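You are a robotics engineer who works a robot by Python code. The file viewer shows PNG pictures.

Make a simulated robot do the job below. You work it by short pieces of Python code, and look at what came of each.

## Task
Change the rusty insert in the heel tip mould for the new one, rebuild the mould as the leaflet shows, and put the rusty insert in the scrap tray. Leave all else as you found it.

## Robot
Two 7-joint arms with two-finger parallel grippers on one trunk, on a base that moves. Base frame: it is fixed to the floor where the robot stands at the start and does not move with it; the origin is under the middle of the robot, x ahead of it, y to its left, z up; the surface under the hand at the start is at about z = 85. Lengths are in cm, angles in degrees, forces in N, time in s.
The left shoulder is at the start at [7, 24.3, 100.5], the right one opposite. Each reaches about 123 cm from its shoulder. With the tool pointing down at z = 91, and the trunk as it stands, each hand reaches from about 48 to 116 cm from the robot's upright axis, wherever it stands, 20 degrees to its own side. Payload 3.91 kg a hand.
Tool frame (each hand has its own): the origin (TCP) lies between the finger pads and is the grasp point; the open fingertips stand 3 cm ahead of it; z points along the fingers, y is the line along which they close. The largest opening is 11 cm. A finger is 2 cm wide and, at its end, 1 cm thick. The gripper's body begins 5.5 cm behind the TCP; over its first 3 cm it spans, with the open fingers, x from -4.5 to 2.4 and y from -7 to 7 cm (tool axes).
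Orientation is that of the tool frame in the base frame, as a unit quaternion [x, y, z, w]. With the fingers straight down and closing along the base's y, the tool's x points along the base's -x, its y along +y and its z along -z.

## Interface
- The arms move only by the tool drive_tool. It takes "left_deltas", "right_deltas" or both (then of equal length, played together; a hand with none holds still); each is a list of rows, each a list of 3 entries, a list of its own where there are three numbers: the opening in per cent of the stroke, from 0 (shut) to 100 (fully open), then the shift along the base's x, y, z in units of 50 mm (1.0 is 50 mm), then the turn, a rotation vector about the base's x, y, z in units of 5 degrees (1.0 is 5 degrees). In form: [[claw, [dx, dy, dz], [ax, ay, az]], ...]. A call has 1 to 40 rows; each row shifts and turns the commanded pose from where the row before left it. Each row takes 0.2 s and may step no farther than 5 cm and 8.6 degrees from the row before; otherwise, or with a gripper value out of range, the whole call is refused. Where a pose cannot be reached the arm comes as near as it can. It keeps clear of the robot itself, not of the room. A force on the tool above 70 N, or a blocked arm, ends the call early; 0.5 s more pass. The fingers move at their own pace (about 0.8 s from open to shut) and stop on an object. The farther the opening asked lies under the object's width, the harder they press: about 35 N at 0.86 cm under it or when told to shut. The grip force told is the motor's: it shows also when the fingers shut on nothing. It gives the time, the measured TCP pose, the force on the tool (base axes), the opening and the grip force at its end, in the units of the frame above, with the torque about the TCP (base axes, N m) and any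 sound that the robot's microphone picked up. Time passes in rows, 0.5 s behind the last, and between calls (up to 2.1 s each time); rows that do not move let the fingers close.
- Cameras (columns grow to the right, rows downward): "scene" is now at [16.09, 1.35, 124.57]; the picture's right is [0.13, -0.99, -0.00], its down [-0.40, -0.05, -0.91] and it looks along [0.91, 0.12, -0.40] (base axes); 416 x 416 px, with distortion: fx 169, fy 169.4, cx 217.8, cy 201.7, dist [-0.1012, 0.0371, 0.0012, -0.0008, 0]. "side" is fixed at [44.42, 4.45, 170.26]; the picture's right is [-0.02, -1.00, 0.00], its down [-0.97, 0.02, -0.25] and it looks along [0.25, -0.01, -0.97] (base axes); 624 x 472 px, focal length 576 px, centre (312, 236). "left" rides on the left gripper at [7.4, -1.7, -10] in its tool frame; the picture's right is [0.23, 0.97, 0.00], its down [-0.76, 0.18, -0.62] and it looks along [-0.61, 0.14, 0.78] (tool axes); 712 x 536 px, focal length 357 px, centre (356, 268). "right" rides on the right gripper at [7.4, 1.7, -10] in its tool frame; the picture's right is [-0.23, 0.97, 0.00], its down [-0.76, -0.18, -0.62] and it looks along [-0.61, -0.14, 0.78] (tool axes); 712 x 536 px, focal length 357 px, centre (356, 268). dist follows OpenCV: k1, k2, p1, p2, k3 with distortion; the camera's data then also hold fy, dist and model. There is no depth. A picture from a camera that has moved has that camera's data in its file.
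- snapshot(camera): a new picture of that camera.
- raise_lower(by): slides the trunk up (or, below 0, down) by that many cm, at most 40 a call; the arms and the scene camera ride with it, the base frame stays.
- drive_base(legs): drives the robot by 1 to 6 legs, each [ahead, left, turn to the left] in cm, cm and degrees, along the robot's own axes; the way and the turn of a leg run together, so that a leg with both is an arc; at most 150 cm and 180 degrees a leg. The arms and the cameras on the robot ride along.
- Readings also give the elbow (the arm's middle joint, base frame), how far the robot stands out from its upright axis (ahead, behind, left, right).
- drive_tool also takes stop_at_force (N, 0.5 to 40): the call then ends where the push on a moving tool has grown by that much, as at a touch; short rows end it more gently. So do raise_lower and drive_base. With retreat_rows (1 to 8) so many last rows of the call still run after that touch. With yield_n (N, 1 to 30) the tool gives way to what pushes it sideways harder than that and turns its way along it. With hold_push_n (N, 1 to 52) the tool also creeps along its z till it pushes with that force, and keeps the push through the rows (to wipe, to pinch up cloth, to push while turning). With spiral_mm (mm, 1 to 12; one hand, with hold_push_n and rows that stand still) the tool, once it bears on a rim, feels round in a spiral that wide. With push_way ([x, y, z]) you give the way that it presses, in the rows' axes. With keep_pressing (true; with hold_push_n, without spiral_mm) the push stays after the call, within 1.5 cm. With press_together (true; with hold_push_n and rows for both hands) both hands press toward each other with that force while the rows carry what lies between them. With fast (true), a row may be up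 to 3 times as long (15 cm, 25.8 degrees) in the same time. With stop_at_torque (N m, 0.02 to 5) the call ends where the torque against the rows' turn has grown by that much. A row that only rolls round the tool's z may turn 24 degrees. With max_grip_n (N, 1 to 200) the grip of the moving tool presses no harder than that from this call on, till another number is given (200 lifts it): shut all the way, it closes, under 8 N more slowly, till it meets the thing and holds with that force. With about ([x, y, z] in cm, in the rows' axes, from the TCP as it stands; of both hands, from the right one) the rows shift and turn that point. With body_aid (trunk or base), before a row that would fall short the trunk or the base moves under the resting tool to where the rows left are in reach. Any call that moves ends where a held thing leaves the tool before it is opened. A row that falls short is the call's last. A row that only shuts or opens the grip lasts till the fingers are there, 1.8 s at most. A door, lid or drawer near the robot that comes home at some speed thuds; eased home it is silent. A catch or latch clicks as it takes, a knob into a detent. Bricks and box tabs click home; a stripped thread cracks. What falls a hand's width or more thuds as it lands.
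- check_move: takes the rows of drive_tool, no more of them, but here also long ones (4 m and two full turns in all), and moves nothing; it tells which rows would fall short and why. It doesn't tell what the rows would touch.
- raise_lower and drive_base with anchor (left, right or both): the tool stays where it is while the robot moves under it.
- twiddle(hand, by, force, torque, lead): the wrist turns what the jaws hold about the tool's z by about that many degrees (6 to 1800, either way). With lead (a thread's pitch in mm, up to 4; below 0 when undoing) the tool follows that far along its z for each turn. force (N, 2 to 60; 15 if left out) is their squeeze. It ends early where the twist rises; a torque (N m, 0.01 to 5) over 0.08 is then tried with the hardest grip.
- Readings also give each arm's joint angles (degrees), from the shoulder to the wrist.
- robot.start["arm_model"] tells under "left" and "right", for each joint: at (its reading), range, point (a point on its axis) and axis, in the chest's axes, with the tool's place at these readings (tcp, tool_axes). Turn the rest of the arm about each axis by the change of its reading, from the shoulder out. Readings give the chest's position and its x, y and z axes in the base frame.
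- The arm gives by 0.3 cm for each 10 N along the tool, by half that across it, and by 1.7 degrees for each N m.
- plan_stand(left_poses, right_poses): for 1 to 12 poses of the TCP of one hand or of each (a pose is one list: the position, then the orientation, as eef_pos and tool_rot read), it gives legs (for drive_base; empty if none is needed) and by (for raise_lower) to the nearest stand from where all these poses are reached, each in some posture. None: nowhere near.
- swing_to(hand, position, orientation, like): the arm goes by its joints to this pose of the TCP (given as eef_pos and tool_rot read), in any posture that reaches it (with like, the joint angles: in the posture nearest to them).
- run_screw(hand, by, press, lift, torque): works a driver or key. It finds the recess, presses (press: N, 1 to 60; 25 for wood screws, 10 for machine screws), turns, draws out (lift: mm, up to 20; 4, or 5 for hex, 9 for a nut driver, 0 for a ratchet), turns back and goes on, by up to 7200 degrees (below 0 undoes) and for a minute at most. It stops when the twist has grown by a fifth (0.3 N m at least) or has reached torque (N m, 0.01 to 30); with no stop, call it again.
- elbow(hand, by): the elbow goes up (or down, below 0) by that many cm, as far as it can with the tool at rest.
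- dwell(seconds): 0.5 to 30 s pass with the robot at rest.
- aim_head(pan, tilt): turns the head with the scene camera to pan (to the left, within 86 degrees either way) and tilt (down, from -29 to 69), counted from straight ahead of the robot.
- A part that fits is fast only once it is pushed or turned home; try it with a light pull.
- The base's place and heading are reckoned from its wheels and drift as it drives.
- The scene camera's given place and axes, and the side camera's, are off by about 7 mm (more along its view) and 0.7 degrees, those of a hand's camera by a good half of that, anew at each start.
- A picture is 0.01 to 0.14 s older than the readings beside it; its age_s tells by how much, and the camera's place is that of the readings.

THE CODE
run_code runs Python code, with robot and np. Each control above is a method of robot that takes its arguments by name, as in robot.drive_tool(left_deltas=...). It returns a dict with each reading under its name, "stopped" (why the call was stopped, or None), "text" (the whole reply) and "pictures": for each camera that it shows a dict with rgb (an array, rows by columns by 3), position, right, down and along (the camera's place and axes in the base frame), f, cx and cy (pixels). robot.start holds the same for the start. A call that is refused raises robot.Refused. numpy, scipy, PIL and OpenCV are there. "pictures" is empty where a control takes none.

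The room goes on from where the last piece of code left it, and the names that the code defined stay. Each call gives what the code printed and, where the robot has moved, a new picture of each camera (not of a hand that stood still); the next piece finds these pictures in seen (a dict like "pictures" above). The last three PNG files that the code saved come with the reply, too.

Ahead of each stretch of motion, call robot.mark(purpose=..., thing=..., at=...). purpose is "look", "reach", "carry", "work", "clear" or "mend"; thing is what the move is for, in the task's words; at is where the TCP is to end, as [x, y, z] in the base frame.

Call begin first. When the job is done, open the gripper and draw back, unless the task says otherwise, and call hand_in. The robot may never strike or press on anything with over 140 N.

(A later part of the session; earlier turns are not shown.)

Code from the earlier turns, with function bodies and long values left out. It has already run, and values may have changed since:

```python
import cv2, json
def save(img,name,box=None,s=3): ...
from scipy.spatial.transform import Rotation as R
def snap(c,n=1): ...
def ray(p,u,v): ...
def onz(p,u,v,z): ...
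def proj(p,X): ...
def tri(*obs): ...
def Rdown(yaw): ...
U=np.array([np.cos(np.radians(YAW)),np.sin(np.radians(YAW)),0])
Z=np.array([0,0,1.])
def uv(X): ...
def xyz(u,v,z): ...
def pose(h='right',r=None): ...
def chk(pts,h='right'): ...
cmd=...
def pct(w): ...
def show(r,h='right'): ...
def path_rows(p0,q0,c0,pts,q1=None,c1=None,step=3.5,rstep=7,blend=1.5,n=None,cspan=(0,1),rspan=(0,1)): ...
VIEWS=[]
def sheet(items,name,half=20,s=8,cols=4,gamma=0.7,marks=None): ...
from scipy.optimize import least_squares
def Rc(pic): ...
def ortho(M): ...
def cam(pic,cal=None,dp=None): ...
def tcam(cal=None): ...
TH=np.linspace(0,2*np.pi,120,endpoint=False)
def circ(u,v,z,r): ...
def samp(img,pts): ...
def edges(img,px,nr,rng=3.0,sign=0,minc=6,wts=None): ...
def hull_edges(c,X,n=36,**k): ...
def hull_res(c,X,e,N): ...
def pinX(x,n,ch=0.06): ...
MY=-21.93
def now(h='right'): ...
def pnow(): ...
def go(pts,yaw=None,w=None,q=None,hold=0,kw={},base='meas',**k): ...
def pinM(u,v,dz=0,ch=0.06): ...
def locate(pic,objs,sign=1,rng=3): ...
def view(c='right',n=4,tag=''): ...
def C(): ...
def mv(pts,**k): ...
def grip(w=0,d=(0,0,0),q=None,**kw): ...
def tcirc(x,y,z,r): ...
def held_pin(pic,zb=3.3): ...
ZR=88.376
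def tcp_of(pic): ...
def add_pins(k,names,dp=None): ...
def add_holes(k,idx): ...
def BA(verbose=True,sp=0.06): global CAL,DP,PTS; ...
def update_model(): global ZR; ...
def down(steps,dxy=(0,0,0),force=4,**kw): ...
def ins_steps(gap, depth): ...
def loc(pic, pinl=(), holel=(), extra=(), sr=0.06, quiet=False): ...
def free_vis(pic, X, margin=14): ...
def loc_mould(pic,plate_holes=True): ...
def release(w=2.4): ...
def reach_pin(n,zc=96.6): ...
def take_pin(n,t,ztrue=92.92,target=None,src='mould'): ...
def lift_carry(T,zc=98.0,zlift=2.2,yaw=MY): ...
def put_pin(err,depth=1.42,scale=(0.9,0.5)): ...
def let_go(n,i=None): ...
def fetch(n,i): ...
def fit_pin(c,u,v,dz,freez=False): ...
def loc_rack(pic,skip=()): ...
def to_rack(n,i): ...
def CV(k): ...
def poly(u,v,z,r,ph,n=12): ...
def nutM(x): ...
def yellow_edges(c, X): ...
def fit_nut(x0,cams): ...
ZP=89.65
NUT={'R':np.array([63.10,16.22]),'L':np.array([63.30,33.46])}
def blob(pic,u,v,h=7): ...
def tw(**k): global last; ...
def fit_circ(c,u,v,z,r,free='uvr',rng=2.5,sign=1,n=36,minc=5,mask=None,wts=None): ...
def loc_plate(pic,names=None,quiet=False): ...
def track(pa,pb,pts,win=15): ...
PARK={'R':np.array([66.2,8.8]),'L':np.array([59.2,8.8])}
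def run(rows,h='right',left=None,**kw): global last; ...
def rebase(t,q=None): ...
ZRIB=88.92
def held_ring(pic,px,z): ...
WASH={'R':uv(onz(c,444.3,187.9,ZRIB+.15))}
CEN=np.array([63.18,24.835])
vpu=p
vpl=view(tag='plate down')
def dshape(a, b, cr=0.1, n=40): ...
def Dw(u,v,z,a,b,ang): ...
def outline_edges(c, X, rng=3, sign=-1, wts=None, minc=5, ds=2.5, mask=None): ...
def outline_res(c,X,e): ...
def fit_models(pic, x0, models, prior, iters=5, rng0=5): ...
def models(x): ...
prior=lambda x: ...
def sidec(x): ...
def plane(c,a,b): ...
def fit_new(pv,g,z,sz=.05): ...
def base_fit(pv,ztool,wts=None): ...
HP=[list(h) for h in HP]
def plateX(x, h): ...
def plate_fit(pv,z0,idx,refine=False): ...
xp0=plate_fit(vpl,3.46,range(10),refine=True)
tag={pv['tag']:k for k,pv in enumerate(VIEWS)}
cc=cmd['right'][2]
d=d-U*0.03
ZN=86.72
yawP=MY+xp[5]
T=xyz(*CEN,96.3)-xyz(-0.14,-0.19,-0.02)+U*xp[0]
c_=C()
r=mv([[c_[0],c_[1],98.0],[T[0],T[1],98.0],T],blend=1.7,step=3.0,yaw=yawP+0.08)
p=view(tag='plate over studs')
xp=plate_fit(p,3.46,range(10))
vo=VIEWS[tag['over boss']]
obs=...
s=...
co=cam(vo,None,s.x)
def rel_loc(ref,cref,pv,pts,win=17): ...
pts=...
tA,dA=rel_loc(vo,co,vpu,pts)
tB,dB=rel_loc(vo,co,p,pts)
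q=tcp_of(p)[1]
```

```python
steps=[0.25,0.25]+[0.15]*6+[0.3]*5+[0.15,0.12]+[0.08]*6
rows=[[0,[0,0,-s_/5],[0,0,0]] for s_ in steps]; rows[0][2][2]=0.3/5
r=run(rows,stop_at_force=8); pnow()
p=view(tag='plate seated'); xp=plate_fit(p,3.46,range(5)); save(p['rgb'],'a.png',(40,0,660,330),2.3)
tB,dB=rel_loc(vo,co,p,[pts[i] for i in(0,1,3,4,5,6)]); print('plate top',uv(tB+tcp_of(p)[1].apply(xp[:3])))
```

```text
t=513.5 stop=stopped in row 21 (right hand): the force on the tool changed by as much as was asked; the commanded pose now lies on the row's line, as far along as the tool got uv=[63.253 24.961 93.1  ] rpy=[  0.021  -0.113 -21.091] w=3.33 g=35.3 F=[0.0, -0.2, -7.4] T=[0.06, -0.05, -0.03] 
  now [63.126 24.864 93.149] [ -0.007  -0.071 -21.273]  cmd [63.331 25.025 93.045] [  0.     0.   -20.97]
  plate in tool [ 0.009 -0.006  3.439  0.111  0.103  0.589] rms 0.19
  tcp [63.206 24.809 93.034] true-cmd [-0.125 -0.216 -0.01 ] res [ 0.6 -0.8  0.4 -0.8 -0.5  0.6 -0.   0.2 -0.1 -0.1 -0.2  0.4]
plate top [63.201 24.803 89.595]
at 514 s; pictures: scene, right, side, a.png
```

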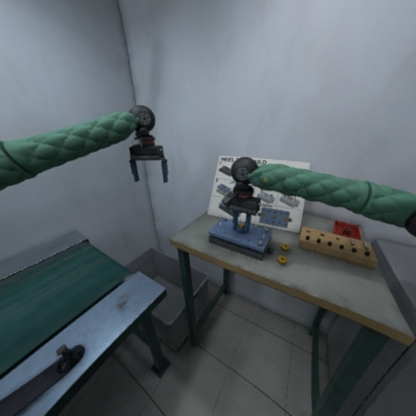

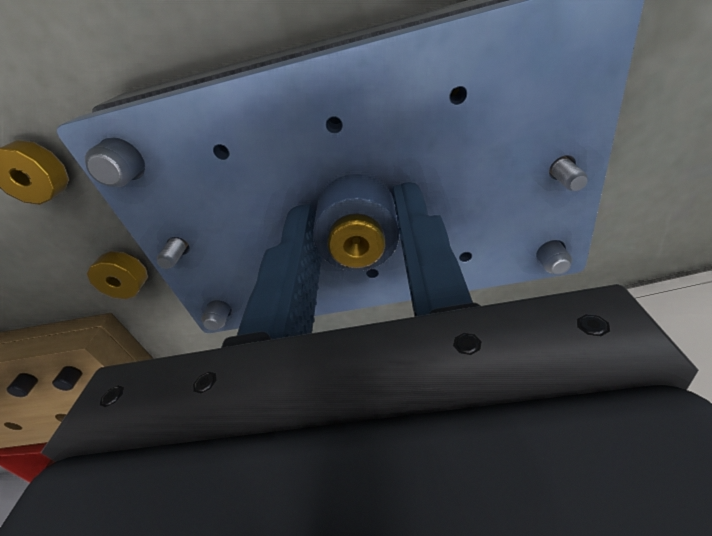

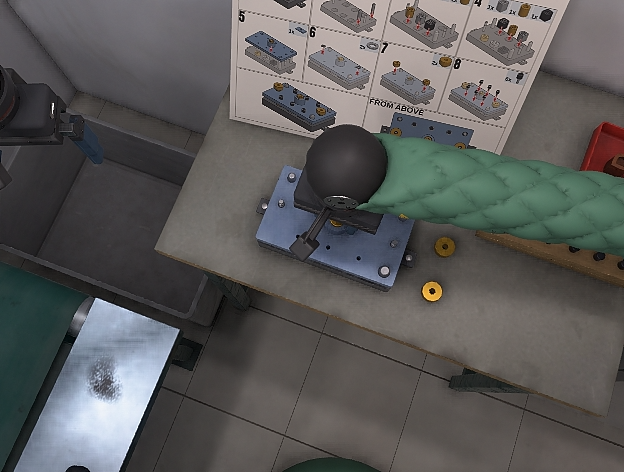

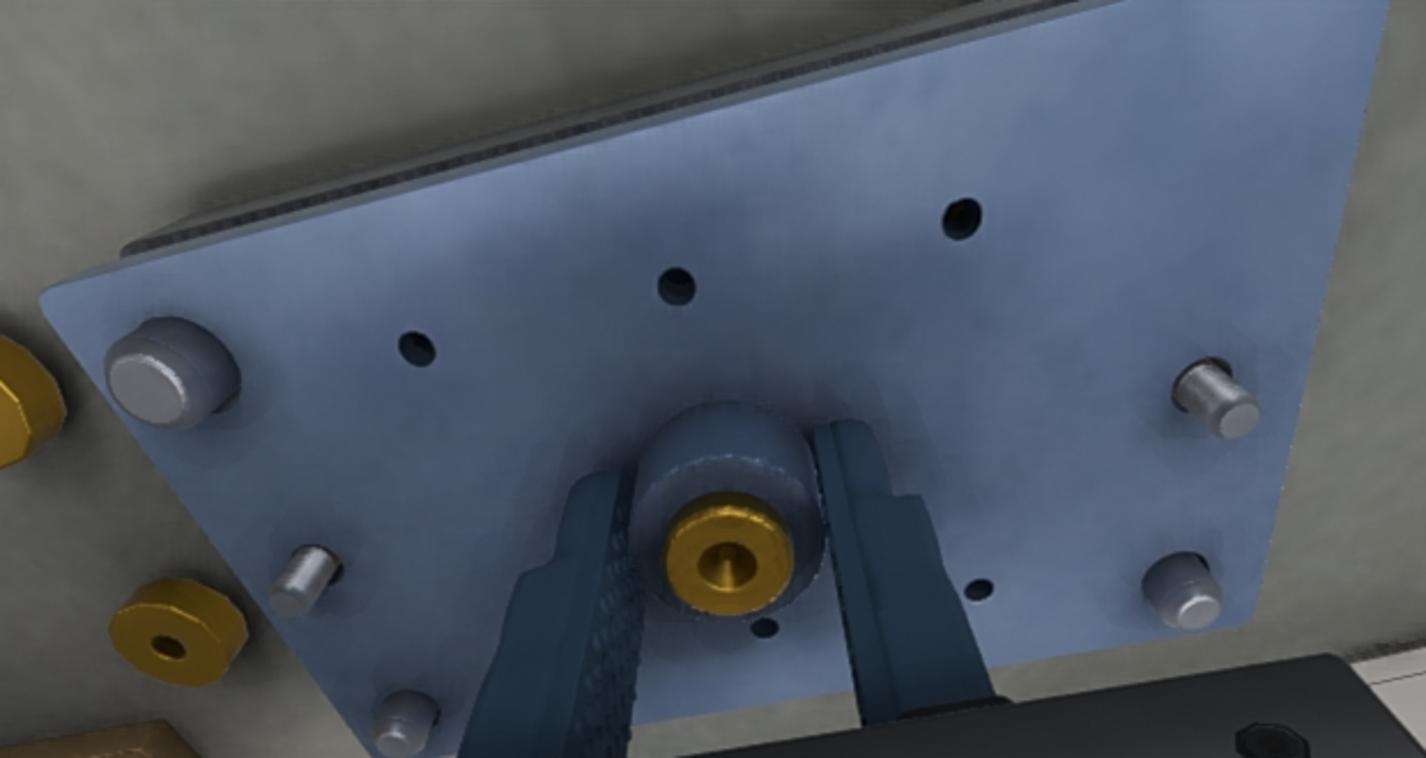

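```python
robot.mark(purpose='clear',thing='top plate on the mould',at=list(C()+Z*4))
r=run([[0,[0,0,-0.1/5],[0,0,0]],[pct(4.6),[0,0,0],[0,0,0]]])
WC={'R':xyz(77.48,-12.254,92.02),'L':xyz(77.47,-16.277,92.0)}
def reach_washer(k,zc=97.0):
    T=WC[k]+Z*0.9; c_=C()
    robot.mark(purpose='reach',thing='washer on the rack',at=list(WC[k]))
    r=mv([[c_[0],c_[1],zc],xyz(68,3,zc),[T[0],T[1],zc-1],T],blend=2.0,yaw=MY,w=2.5,cspan=(0.3,1))
    p=view(tag='over washer '+k); t,q=loc_rack(p); c=cam(p,None,p['dp'])
    x,rms,n=fit_circ(c,*WASH[k][:2],ZRIB+.15,.8,free='uv',sign=0,rng=3,wts=(0.5,0,-1)); print('  washer',x,rms,n)
    return p,t,x
p,t,xw=reach_washer('R')
sheet([(p,356,210,0)],'a.png',half=60,s=7,marks=[proj(cam(p,None,p['dp']),circ(*xw))])
```

```text
t=514.5 stop=None uv=[63.196 24.916 92.95 ] rpy=[  0.      0.    -21.317] w=4.54 g=0.0 F=[1.1, -0.3, 0.0] T=[-0.01, -0.01, -0.01] 
t=519.3 stop=None uv=[ 77.327 -12.486  92.86 ] rpy=[  0.225   0.044 -22.26 ] w=2.45 g=0.0 F=[0.4, -1.1, -0.7] T=[-0.05, -0.02, 0.02] 
  now [ 77.135 -12.531  92.845] [  0.274   0.054 -22.2  ]  cmd [ 77.48  -12.254  92.92 ] [  0.     0.   -21.93]
  using 3 pins 0 holes
  seen tcp [ 77.155 -12.593  92.817] dp [-0.101 -0.051 -0.035 -0.009 -0.006 -0.025] true-cmd [-0.325 -0.339 -0.103] rms 0.99
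  washer [ 77.322 -12.485  89.07    0.8  ] 0.2782112855890821 36
at 519 s; pictures: scene, right, side, a.png
```

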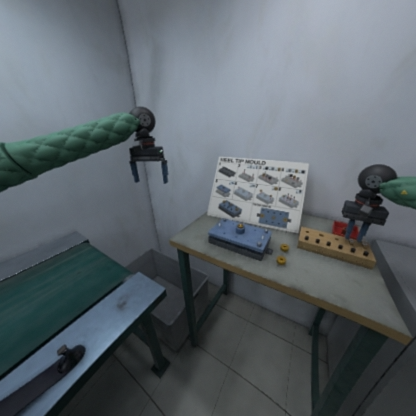

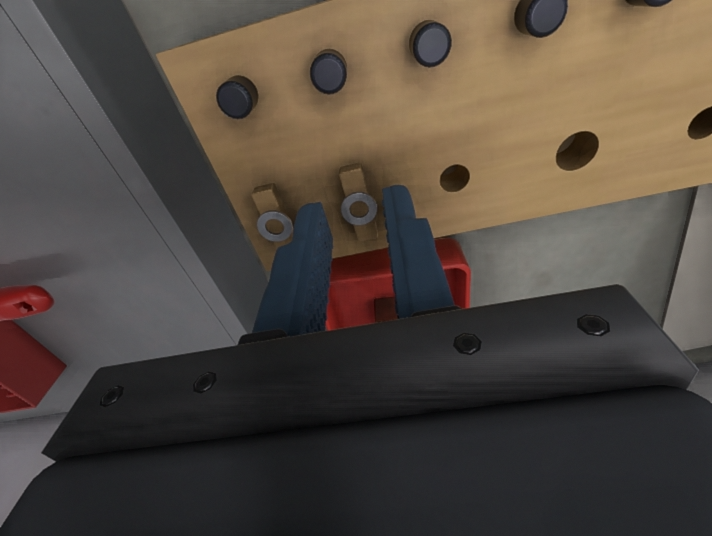

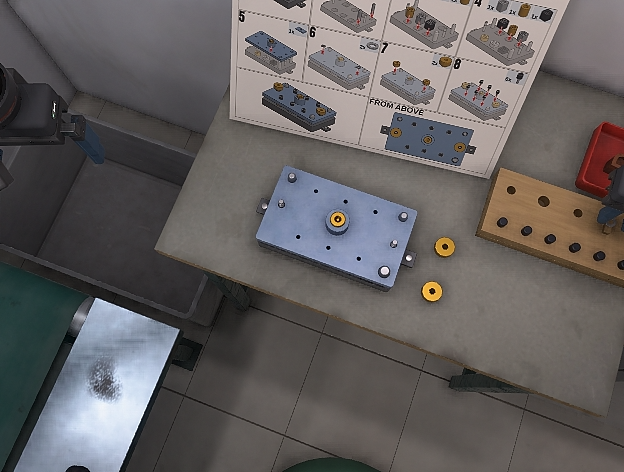

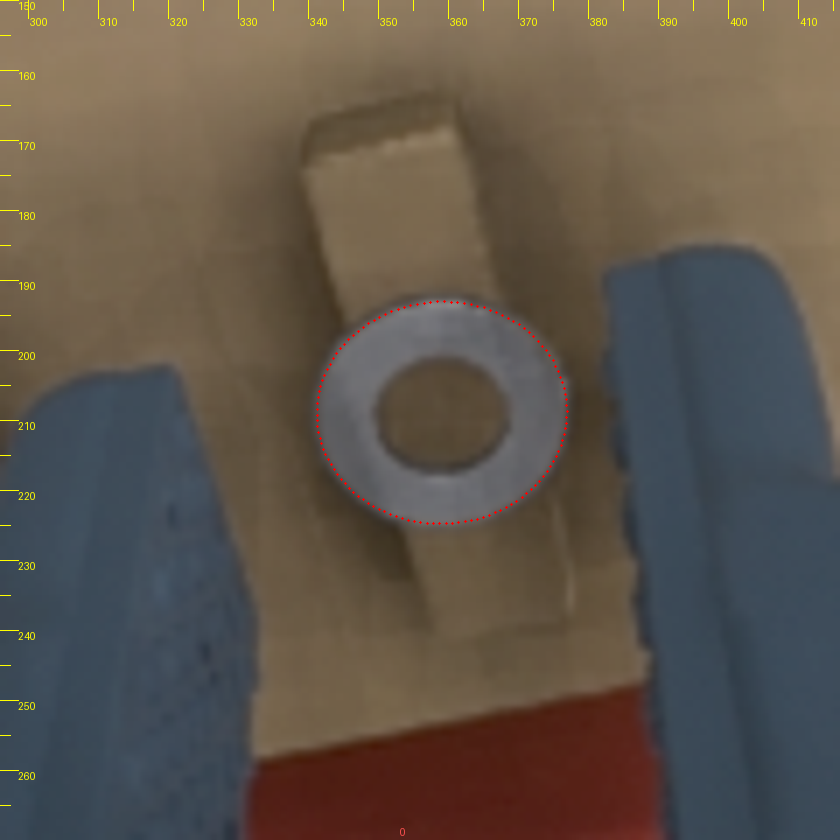

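```python
def take_washer(t,xw):
    d=xyz(xw[0],xw[1],91.85)-t; d[:2]*=0.8; cc=cmd['right'][2]
    r=run([[cc,list(d*f/5),[0,0,0]] for f in(.6,.4)]+[[0,[0,0,0],[0,0,0]]],max_grip_n=15)
    assert 1.3<r['right_width']<1.7
def washer_to(k):
    robot.mark(purpose='carry',thing='washer onto its stud',at=list(xyz(*NUT[k],92.85)))
    T=xyz(*NUT[k],94.55)-xyz(-0.13,-0.18,0.03); c_=C()
    r=mv([[c_[0],c_[1],96.2],xyz(68,3,96.9),[T[0],T[1],96.9],T],blend=1.6,step=3.2)
    p=view(tag='washer over '+k); t,q=loc_plate(p); return p,t,q
take_washer(t,xw)
p,t,q=washer_to('R')
c=cam(p,None,p['dp'])
sheet([(p,356,208,0)],'a.png',half=36,s=14,marks=[np.r_[proj(c,circ(*NUT['R'],91.1,.29)[::3]),proj(c,circ(*NUT['R'],ZP,.5)[::3])]])
```

```text
t=521.1 stop=None uv=[ 77.367 -12.395  91.91 ] rpy=[  0.022  -0.112 -22.26 ] w=1.43 g=13.5 F=[-0.5, -0.7, 1.9] T=[0.01, -0.01, 0.02] 
t=525.7 stop=None uv=[63.083 16.215 94.56 ] rpy=[ -0.112  -0.022 -22.26 ] w=1.43 g=13.6 F=[-0.7, -0.1, 0.1] T=[0.01, 0.01, 0.01] 
  now [63.102 16.225 94.507] [ -0.173  -0.172 -22.202]  cmd [63.21 16.4  94.52] [  0.     0.   -21.93]
  using holes ['NR', 'NM', 'NL', 'FR', 'FL', 'FM'] 0 pins
  seen tcp [63.014 16.227 94.564] dp [-0.071  0.035  0.03   0.041 -0.043 -0.161] true-cmd [-0.196 -0.173  0.044] rms 0.61
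at 526 s; pictures: scene, right, side, a.png
```

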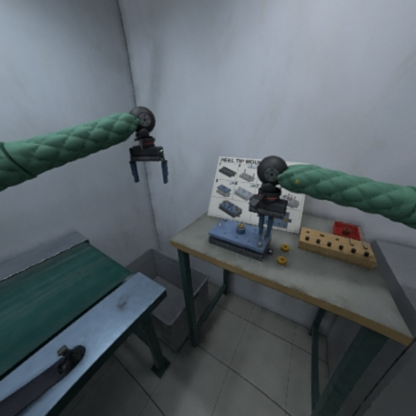

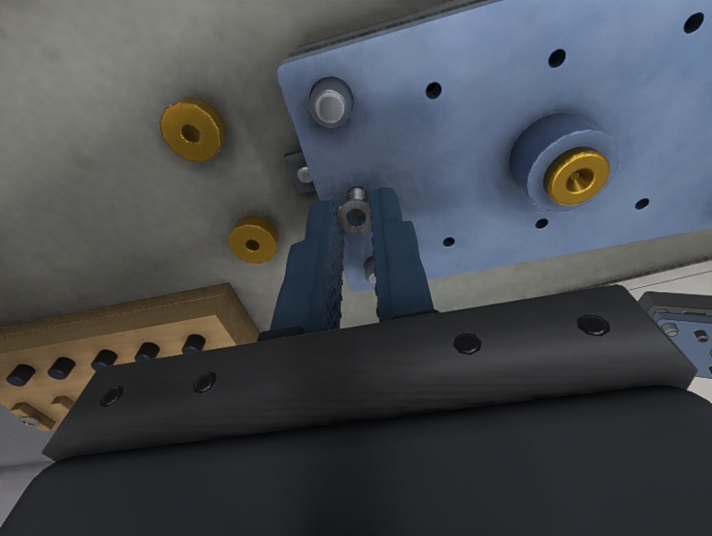

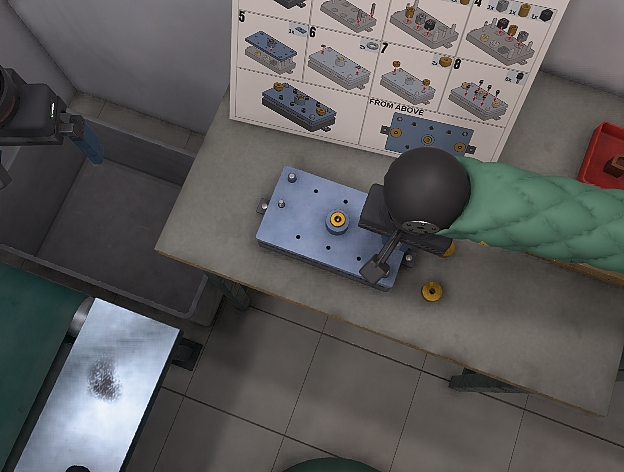

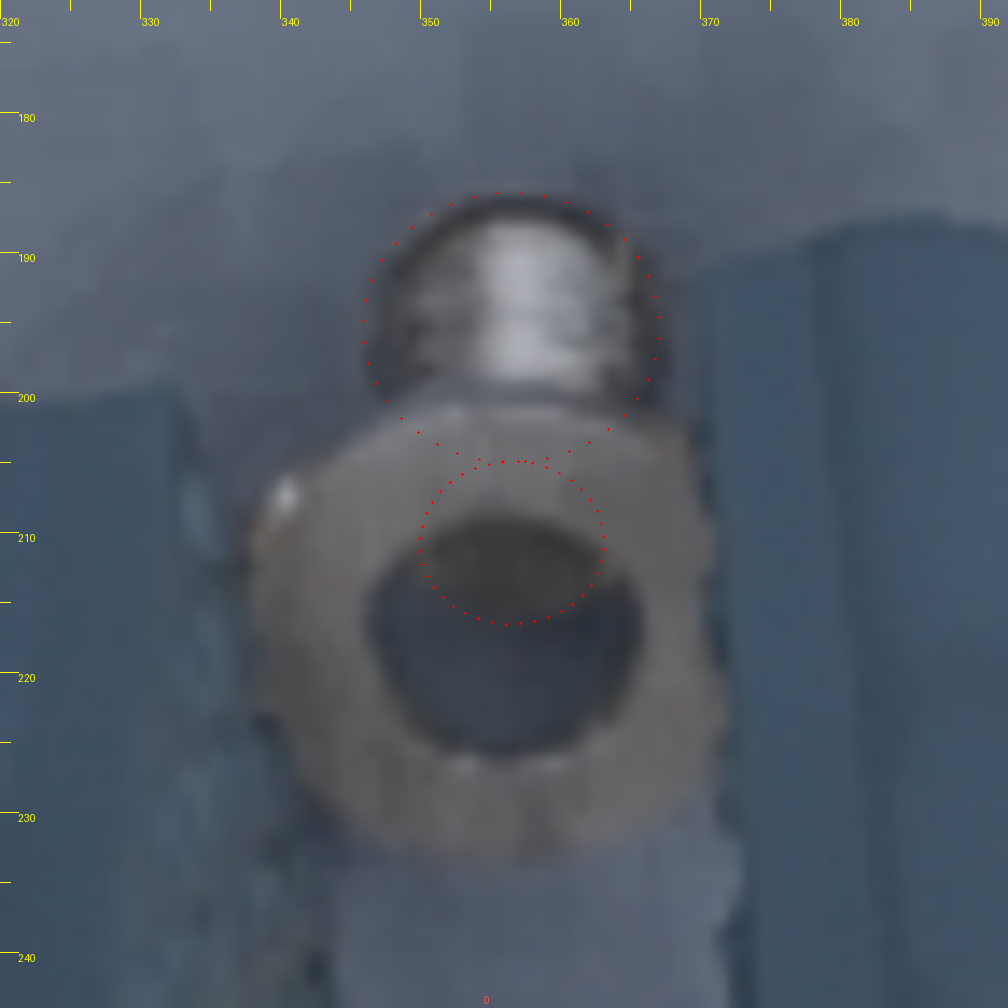

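```python
def washer_err(p,t,q,k):
    c=cam(p,None,p['dp']); z=t[2]-2.82; g=uv(t)
    x,rms,n=fit_circ(c,g[0]+.03,g[1],z,.43,free='uv',sign=1,rng=3); print('  held washer',x,round(rms,2),n)
    e=xyz(*(NUT[k]-x[:2]),0); print('  err',uv(e)); return e
e=washer_err(p,t,q,'R'); print(uv(onz(c,355.9,217.5,t[2]-2.82)))
assert np.linalg.norm(e)<0.15
r=down([0.3]+[0.12]*5+[0.25]*3+[0.08],dxy=e*0.7,force=2.5)
p=view(tag='washer on R'); t,q=loc_plate(p); save(p['rgb'],'a.png',(280,150,440,280),7)
```

```text
held washer [63.041 16.204 91.744  0.43 ] 0.28 36
  err [0.039 0.016 0.   ]
[63.032 16.201 91.744]
t=527.8 stop=None uv=[63.095 16.156 92.95 ] rpy=[ -0.09   -0.135 -22.26 ] w=1.43 g=14.1 F=[-0.1, -0.2, -0.9] T=[0.02, -0.01, -0.03] 
  now [63.211 16.138 92.853] [ -0.065  -0.162 -22.275]  cmd [63.237 16.411 92.79 ] [  0.     0.   -21.93]
  using holes ['NR', 'NM', 'FR', 'FL', 'FM'] 0 pins
  seen tcp [63.124 16.194 92.858] dp [-0.01   0.055 -0.043  0.014 -0.016 -0.091] true-cmd [-0.113 -0.217  0.068] rms 0.49
at 528 s; pictures: scene, right, side, a.png
```

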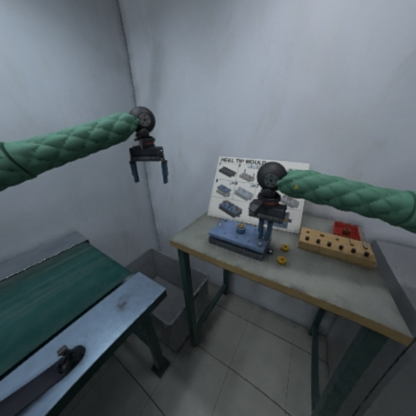

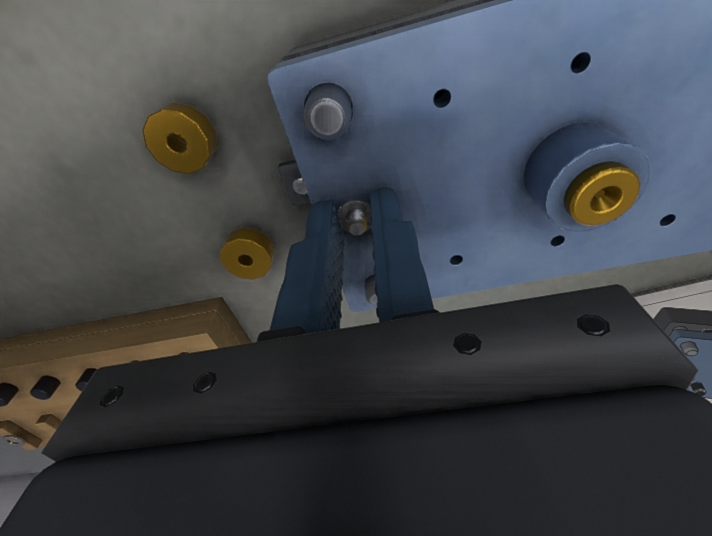

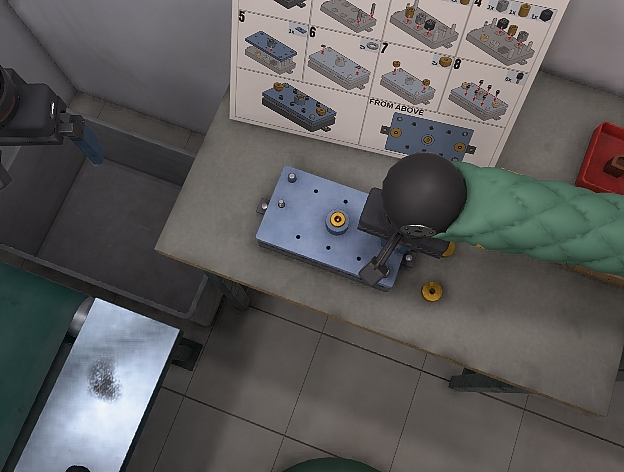

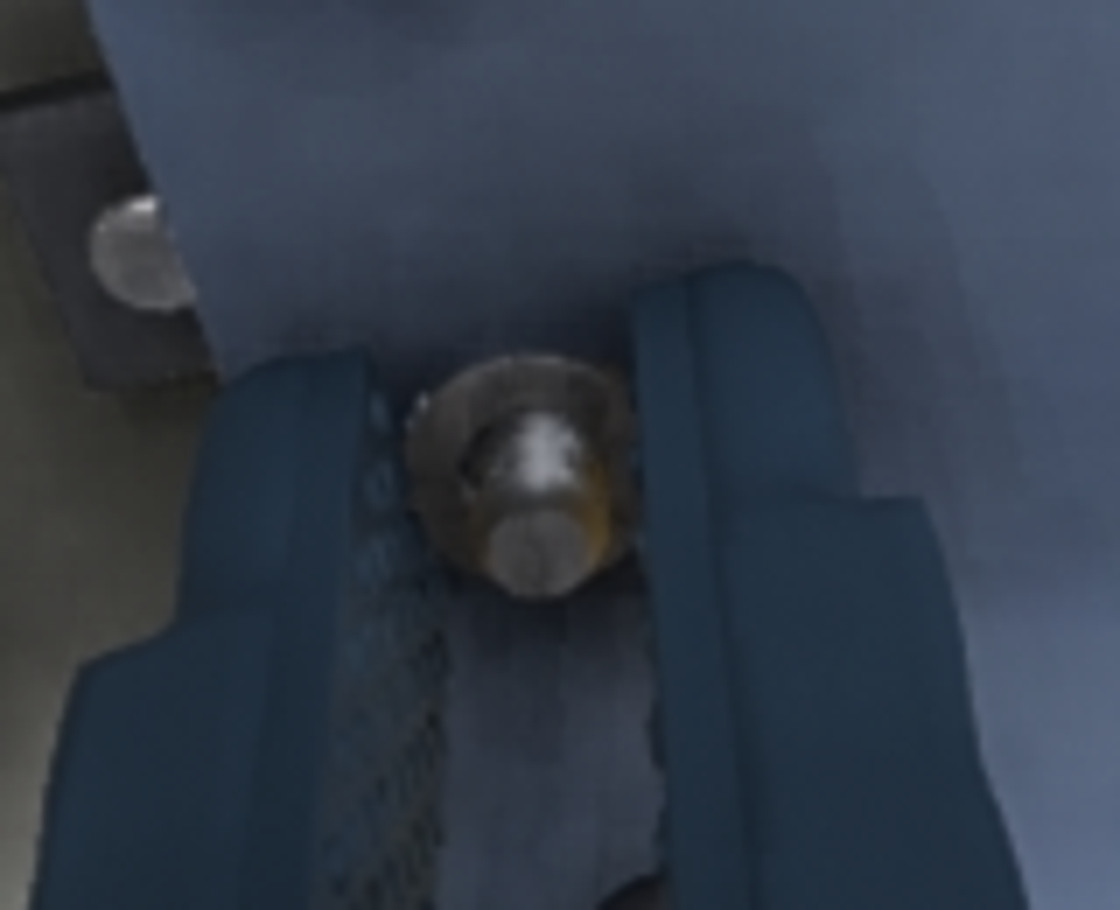

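```python
robot.mark(purpose='clear',thing='washer on the right stud',at=list(C()+Z*3))
release(2.5)
p=view(tag='rel washer R'); save(p['rgb'],'a.png',(280,150,440,280),6)
p,t,xw=reach_washer('L',96.2)
assert np.linalg.norm(xw[:2]-WASH['L'][:2])<0.2
take_washer(t,xw)
p,t,q=washer_to('L'); e=washer_err(p,t,q,'L')
c=cam(p,None,p['dp'])
sheet([(p,356,208,0)],'b.png',half=36,s=12,marks=[np.r_[proj(c,circ(*NUT['L'],91.1,.29)[::3]),proj(c,circ(*NUT['L'],ZP,.5)[::3])]])
```

```text
t=528.6 stop=None uv=[63.198 16.196 92.81 ] rpy=[  0.022  -0.112 -22.26 ] w=2.53 g=0.0 F=[0.2, -0.2, 0.4] T=[0.0, 0.02, -0.02] {'left_mean force': [0.04, 0.04, -0.11], 'right_mean force': [0.22, -0.12, -0.19]}
t=533.2 stop=None uv=[ 77.24  -16.483  92.97 ] rpy=[  0.135  -0.09  -22.26 ] w=2.53 g=0.0 F=[-0.3, -0.2, -0.1] T=[-0.02, -0.03, -0.03] 
  now [ 77.303 -16.393  92.845] [  0.005  -0.115 -22.231]  cmd [ 77.47  -16.277  92.9  ] [  0.     0.   -21.93]
  using 2 pins 0 holes
  seen tcp [ 77.209 -16.568  92.812] dp [-0.105 -0.097 -0.095 -0.004 -0.006 -0.005] true-cmd [-0.261 -0.291 -0.088] rms 1.2
  washer [ 77.225 -16.468  89.07    0.8  ] 0.2691437223572616 36
t=534.9 stop=None uv=[ 77.284 -16.488  91.97 ] rpy=[  0.157  -0.203 -22.148] w=1.4 g=13.5 F=[-0.5, 0.5, -0.4] T=[-0.02, 0.01, 0.02] 
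t=541.2 stop=None uv=[63.268 33.419 94.62 ] rpy=[  0.135  -0.09  -22.26 ] w=1.4 g=13.2 F=[-0.1, 0.1, 0.4] T=[0.0, 0.02, 0.02] 
  now [63.3   33.347 94.494] [ -0.013  -0.106 -22.301]  cmd [63.4   33.605 94.52 ] [  0.     0.   -21.93]
  using holes ['NR', 'NM', 'NL', 'FR', 'FM'] 0 pins
  seen tcp [63.278 33.419 94.567] dp [ 0.008  0.035  0.01  -0.007 -0.008 -0.133] true-cmd [-0.122 -0.186  0.047] rms 0.48
  held washer [63.394 33.395 91.747  0.43 ] 0.32 36
  err [-0.124  0.03   0.   ]
at 541 s; pictures: scene, right, side, a.png, b.png
```

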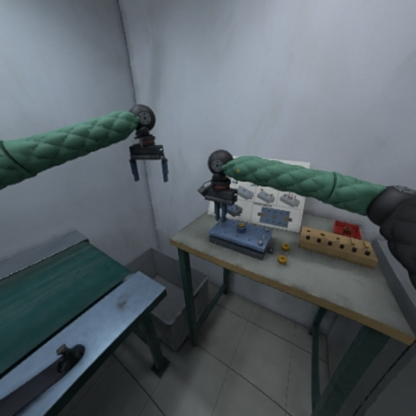

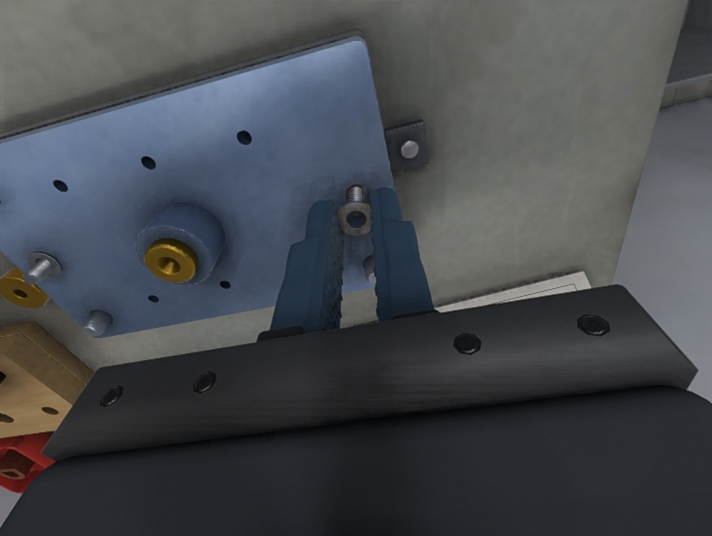

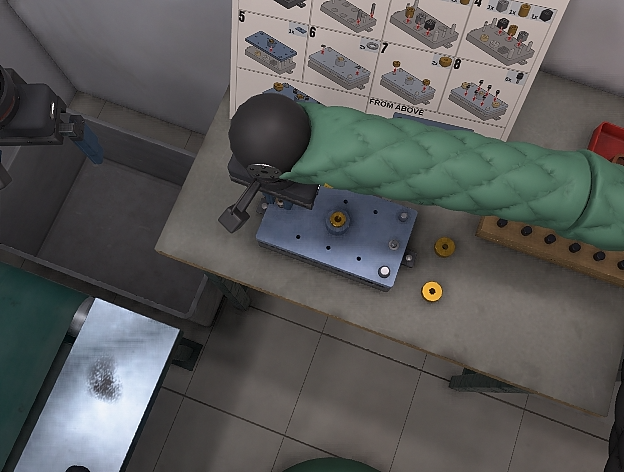

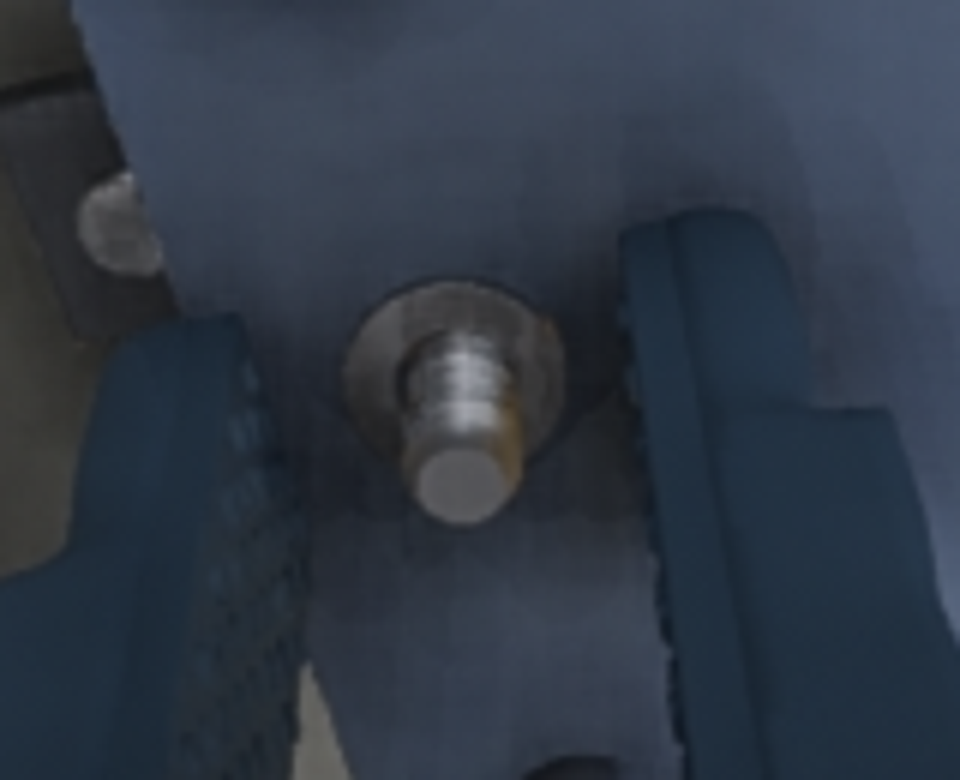

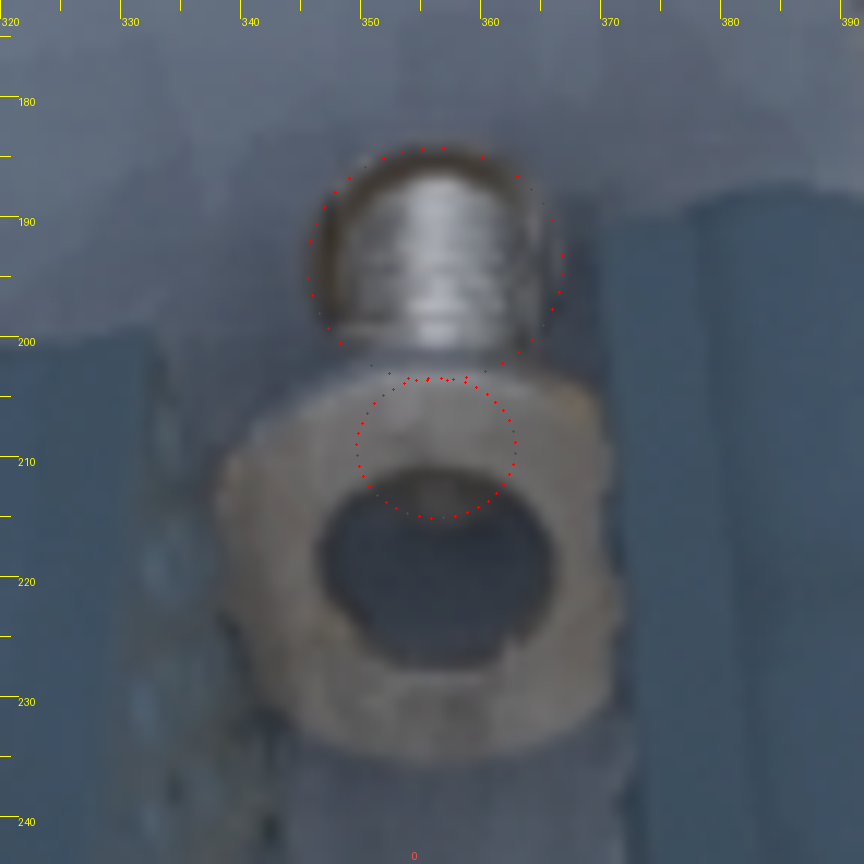

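```python
r=down([0.3]+[0.12]*5+[0.25]*3+[0.08],dxy=e*0.9,force=2.5)
p=view(tag='washer on L'); t,q=loc_plate(p); save(p['rgb'],'a.png',(280,150,440,280),6)
```

```text
t=543.5 stop=stopped in row 9 (right hand): the force on the tool changed by as much as was asked; the commanded pose now lies on the row's line, as far along as the tool got uv=[63.125 33.374 93.32 ] rpy=[  0.134  -0.091 -22.013] w=1.4 g=13.5 F=[-0.2, 0.8, -0.4] T=[0.01, 0.01, -0.01] 
  now [63.207 33.298 93.419] [  0.089  -0.092 -22.288]  cmd [63.288 33.632 93.291] [  0.     0.   -21.93]
  using holes ['NR', 'NM', 'NL', 'FR', 'FM'] 0 pins
  seen tcp [63.231 33.378 93.387] dp [ 0.076  0.015  0.018 -0.029 -0.003 -0.121] true-cmd [-0.057 -0.254  0.096] rms 0.47
at 543 s; pictures: scene, right, side, a.png
```

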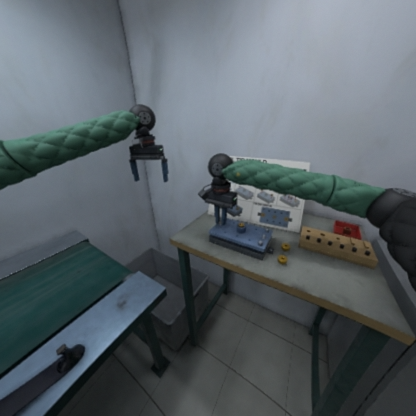

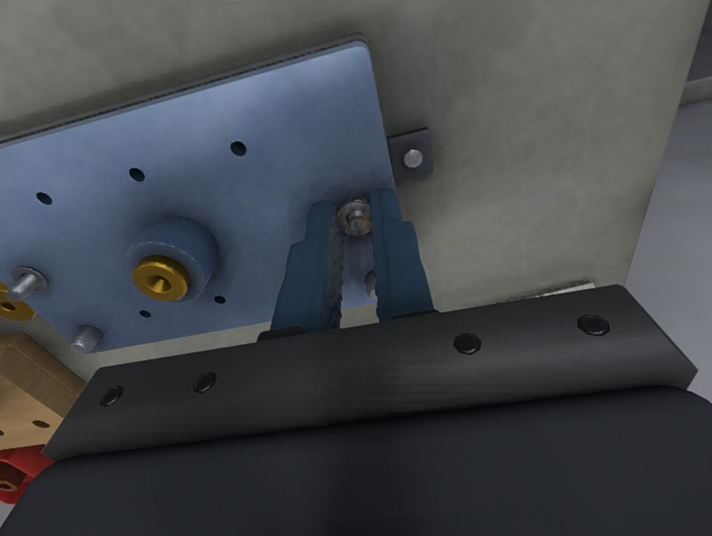

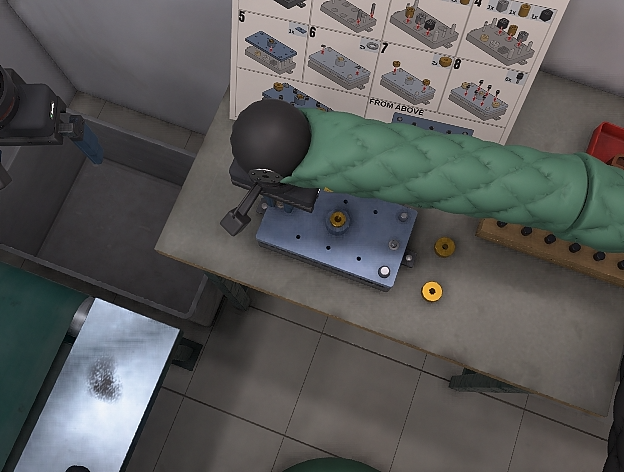

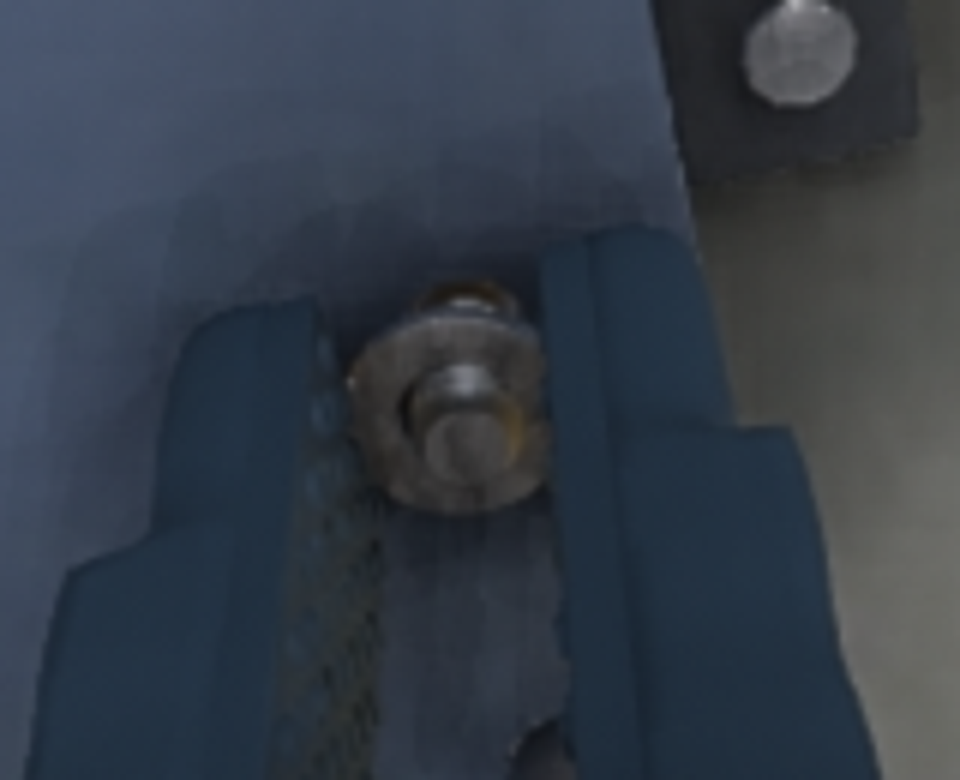

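```python
r=down([0.15,0.2,0.15],dxy=xyz(-0.03,0.05,0),force=4)
robot.mark(purpose='clear',thing='washer on the left stud',at=list(C()+Z*3))
release(2.5)
p=view(tag='rel washer L'); loc_plate(p); save(p['rgb'],'a.png',(280,150,440,280),6)
def nut_top(pv,g,z,free='uv'):
    c=cam(pv,None,pv.get('dp'))
    x,rms,n=fit_circ(c,g[0],g[1],z,.425,free=free,rng=4)
    # corners of the knob
    best=None
    for ph in np.arange(0,30,3):
        X=poly(x[0],x[1],x[2]-.03,1.45,ph); e=outline_edges(c,X,rng=2.5,wts=(-.5,-.2,.7),minc=6,mask=lambda px,N:N[:,1]>-0.1)
        s=least_squares(lambda y:outline_res(c,poly(y[0],y[1],x[2]-.03,y[2],y[3]),e),[x[0],x[1],1.45,ph],loss='soft_l1',f_scale=.3)
        cst=np.mean(s.fun**2)
        if best is None or cst<best[0]: best=(cst,s.x)
    print('  nut bore',x,round(rms,2),'knob',best[1],round(np.sqrt(best[0]),2)); return x,best[1][3]%30
for k,g in[('R',PARK['R']),('L',PARK['L'])]: print(k,nut_top(VIEWS[[v_['tag'] for v_ in VIEWS].index('rel washer R')] if False else VIEWS[[v_['tag'] for v_ in VIEWS].index('washer on R')],g,ZN))
```

```text
t=544.5 stop=None uv=[63.077 33.441 92.86 ] rpy=[  0.134  -0.091 -22.013] w=1.4 g=13.3 F=[1.3, 0.3, 1.0] T=[-0.03, -0.05, 0.0] 
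  now [63.151 33.453 92.948] [  0.089  -0.239 -22.154]  cmd [63.258 33.682 92.791] [  0.     0.   -21.93]
t=545.3 stop=None uv=[63.139 33.583 92.99 ] rpy=[  0.022  -0.112 -22.013] w=2.53 g=0.0 F=[-0.8, -0.2, 0.5] T=[-0.04, -0.01, -0.01] {'left_mean force': [0.15, 0.3, 0.18], 'right_mean force': [0.77, -0.08, 0.03]}
  using holes ['NR', 'NM', 'NL', 'FR', 'FM'] 0 pins
  seen tcp [63.173 33.503 92.855] dp [ 0.034 -0.011 -0.087 -0.01  -0.005 -0.233] true-cmd [-0.086 -0.178  0.064] rms 0.69
  nut bore [66.207  8.756 86.72   0.425] 0.22 knob [66.186  8.765  1.498 20.647] 0.09
R (array([66.207,  8.756, 86.72 ,  0.425]), np.float64(20.646624734614704))
  nut bore [59.137  8.642 86.72   0.425] 0.72 knob [59.15   8.632  1.486 21.736] 0.09
L (array([59.137,  8.642, 86.72 ,  0.425]), np.float64(21.735831862125366))
at 545 s; pictures: scene, right, side, a.png
```

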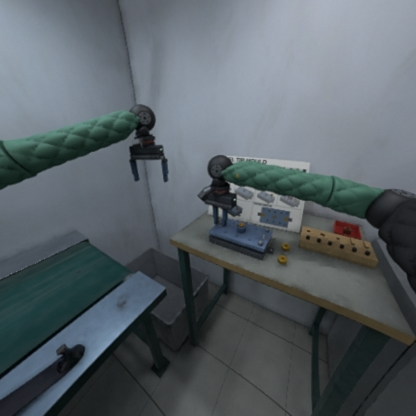

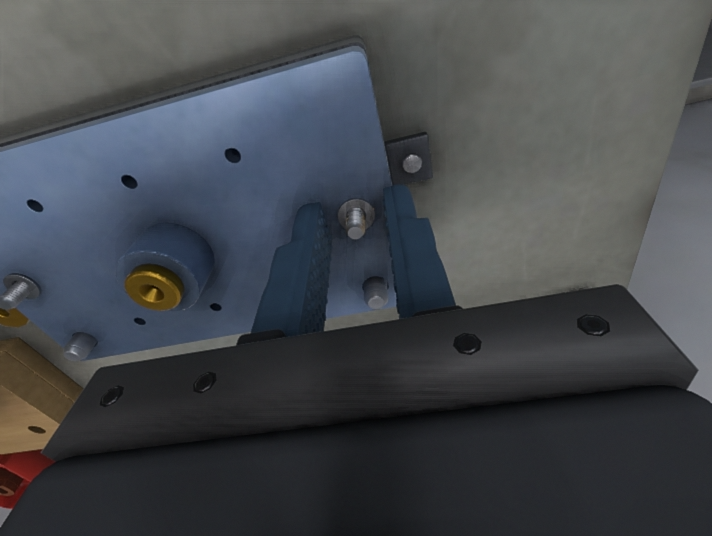

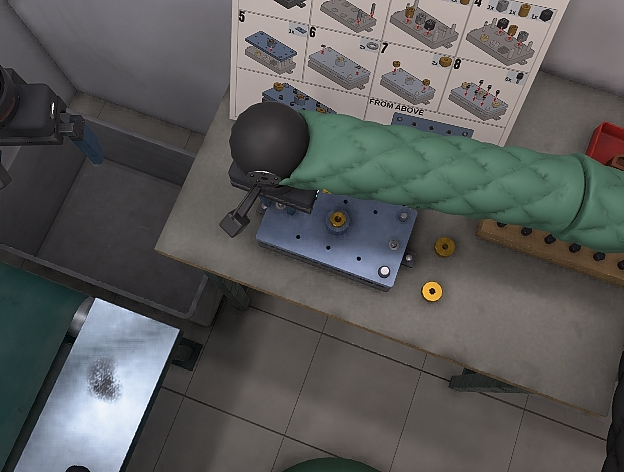

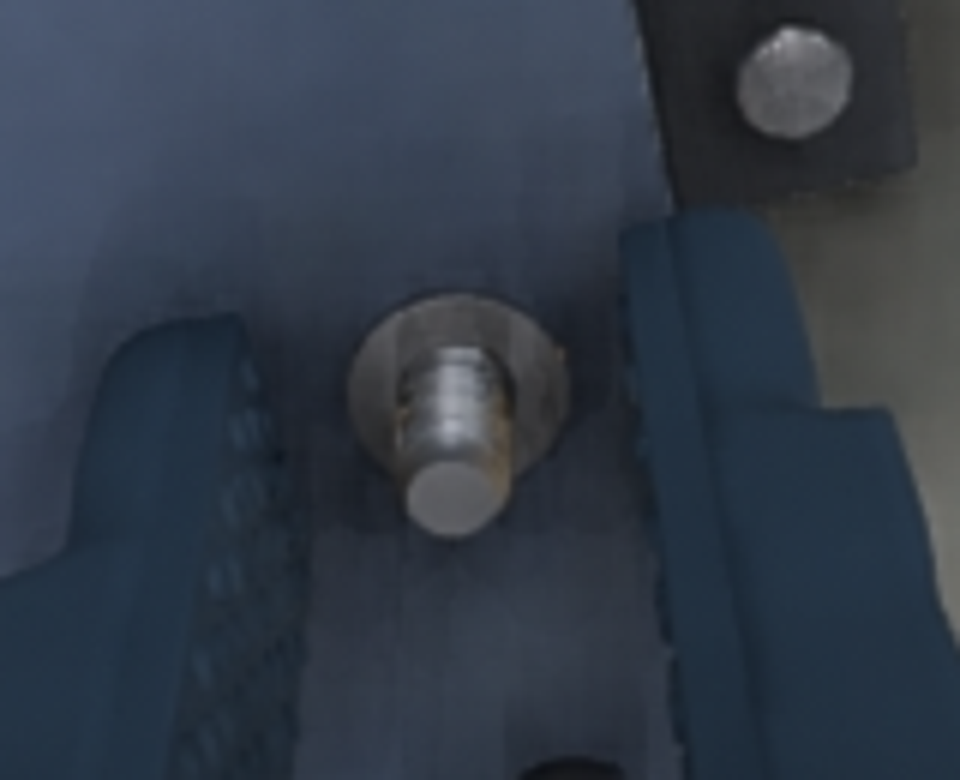

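```python
OFF=xyz(-0.12,-0.19,0.05)
def reach_nut(k,yaw,zc=96.6):
    T=xyz(*PARK[k],ZN+2.1+1.3)-OFF; c_=C()
    robot.mark(purpose='reach',thing='nut on the bench',at=list(xyz(*PARK[k],ZN+2.1)))
    r=mv([[c_[0],c_[1],zc],[T[0],T[1],zc],T],blend=2.0,yaw=yaw,w=4.2,cspan=(0.3,1))
    p=view(tag='over parked '+k); t,q=tcp_of(p); x,ph=nut_top(p,PARK[k],ZN); print(uv(t)); return p,t,x,ph
PARK['R']=np.array([66.22,8.76]); PARK['L']=np.array([59.17,8.62])
p,t,xn_,ph=reach_nut('R',-17)
sheet([(p,356,210,0)],'a.png',half=50,s=8,marks=[np.r_[proj(cam(p),poly(*xn_[:3],1.48,ph)),proj(cam(p),circ(*xn_)[::4])]])
```

```text
t=548.6 stop=None uv=[66.114  8.671 90.19 ] rpy=[  0.244  -0.079 -17.249] w=4.23 g=0.0 F=[0.1, 0.1, -0.5] T=[0.02, 0.01, -0.01] 
  now [66.117  8.65  90.088] [  0.256  -0.116 -17.187]  cmd [66.34  8.95 90.07] [  0.   0. -17.]
  nut bore [66.196  8.723 86.72   0.425] 0.11 knob [66.202  8.718  1.506 21.357] 0.11
[66.116  8.661 90.139]
at 549 s; pictures: scene, right, side, a.png
```

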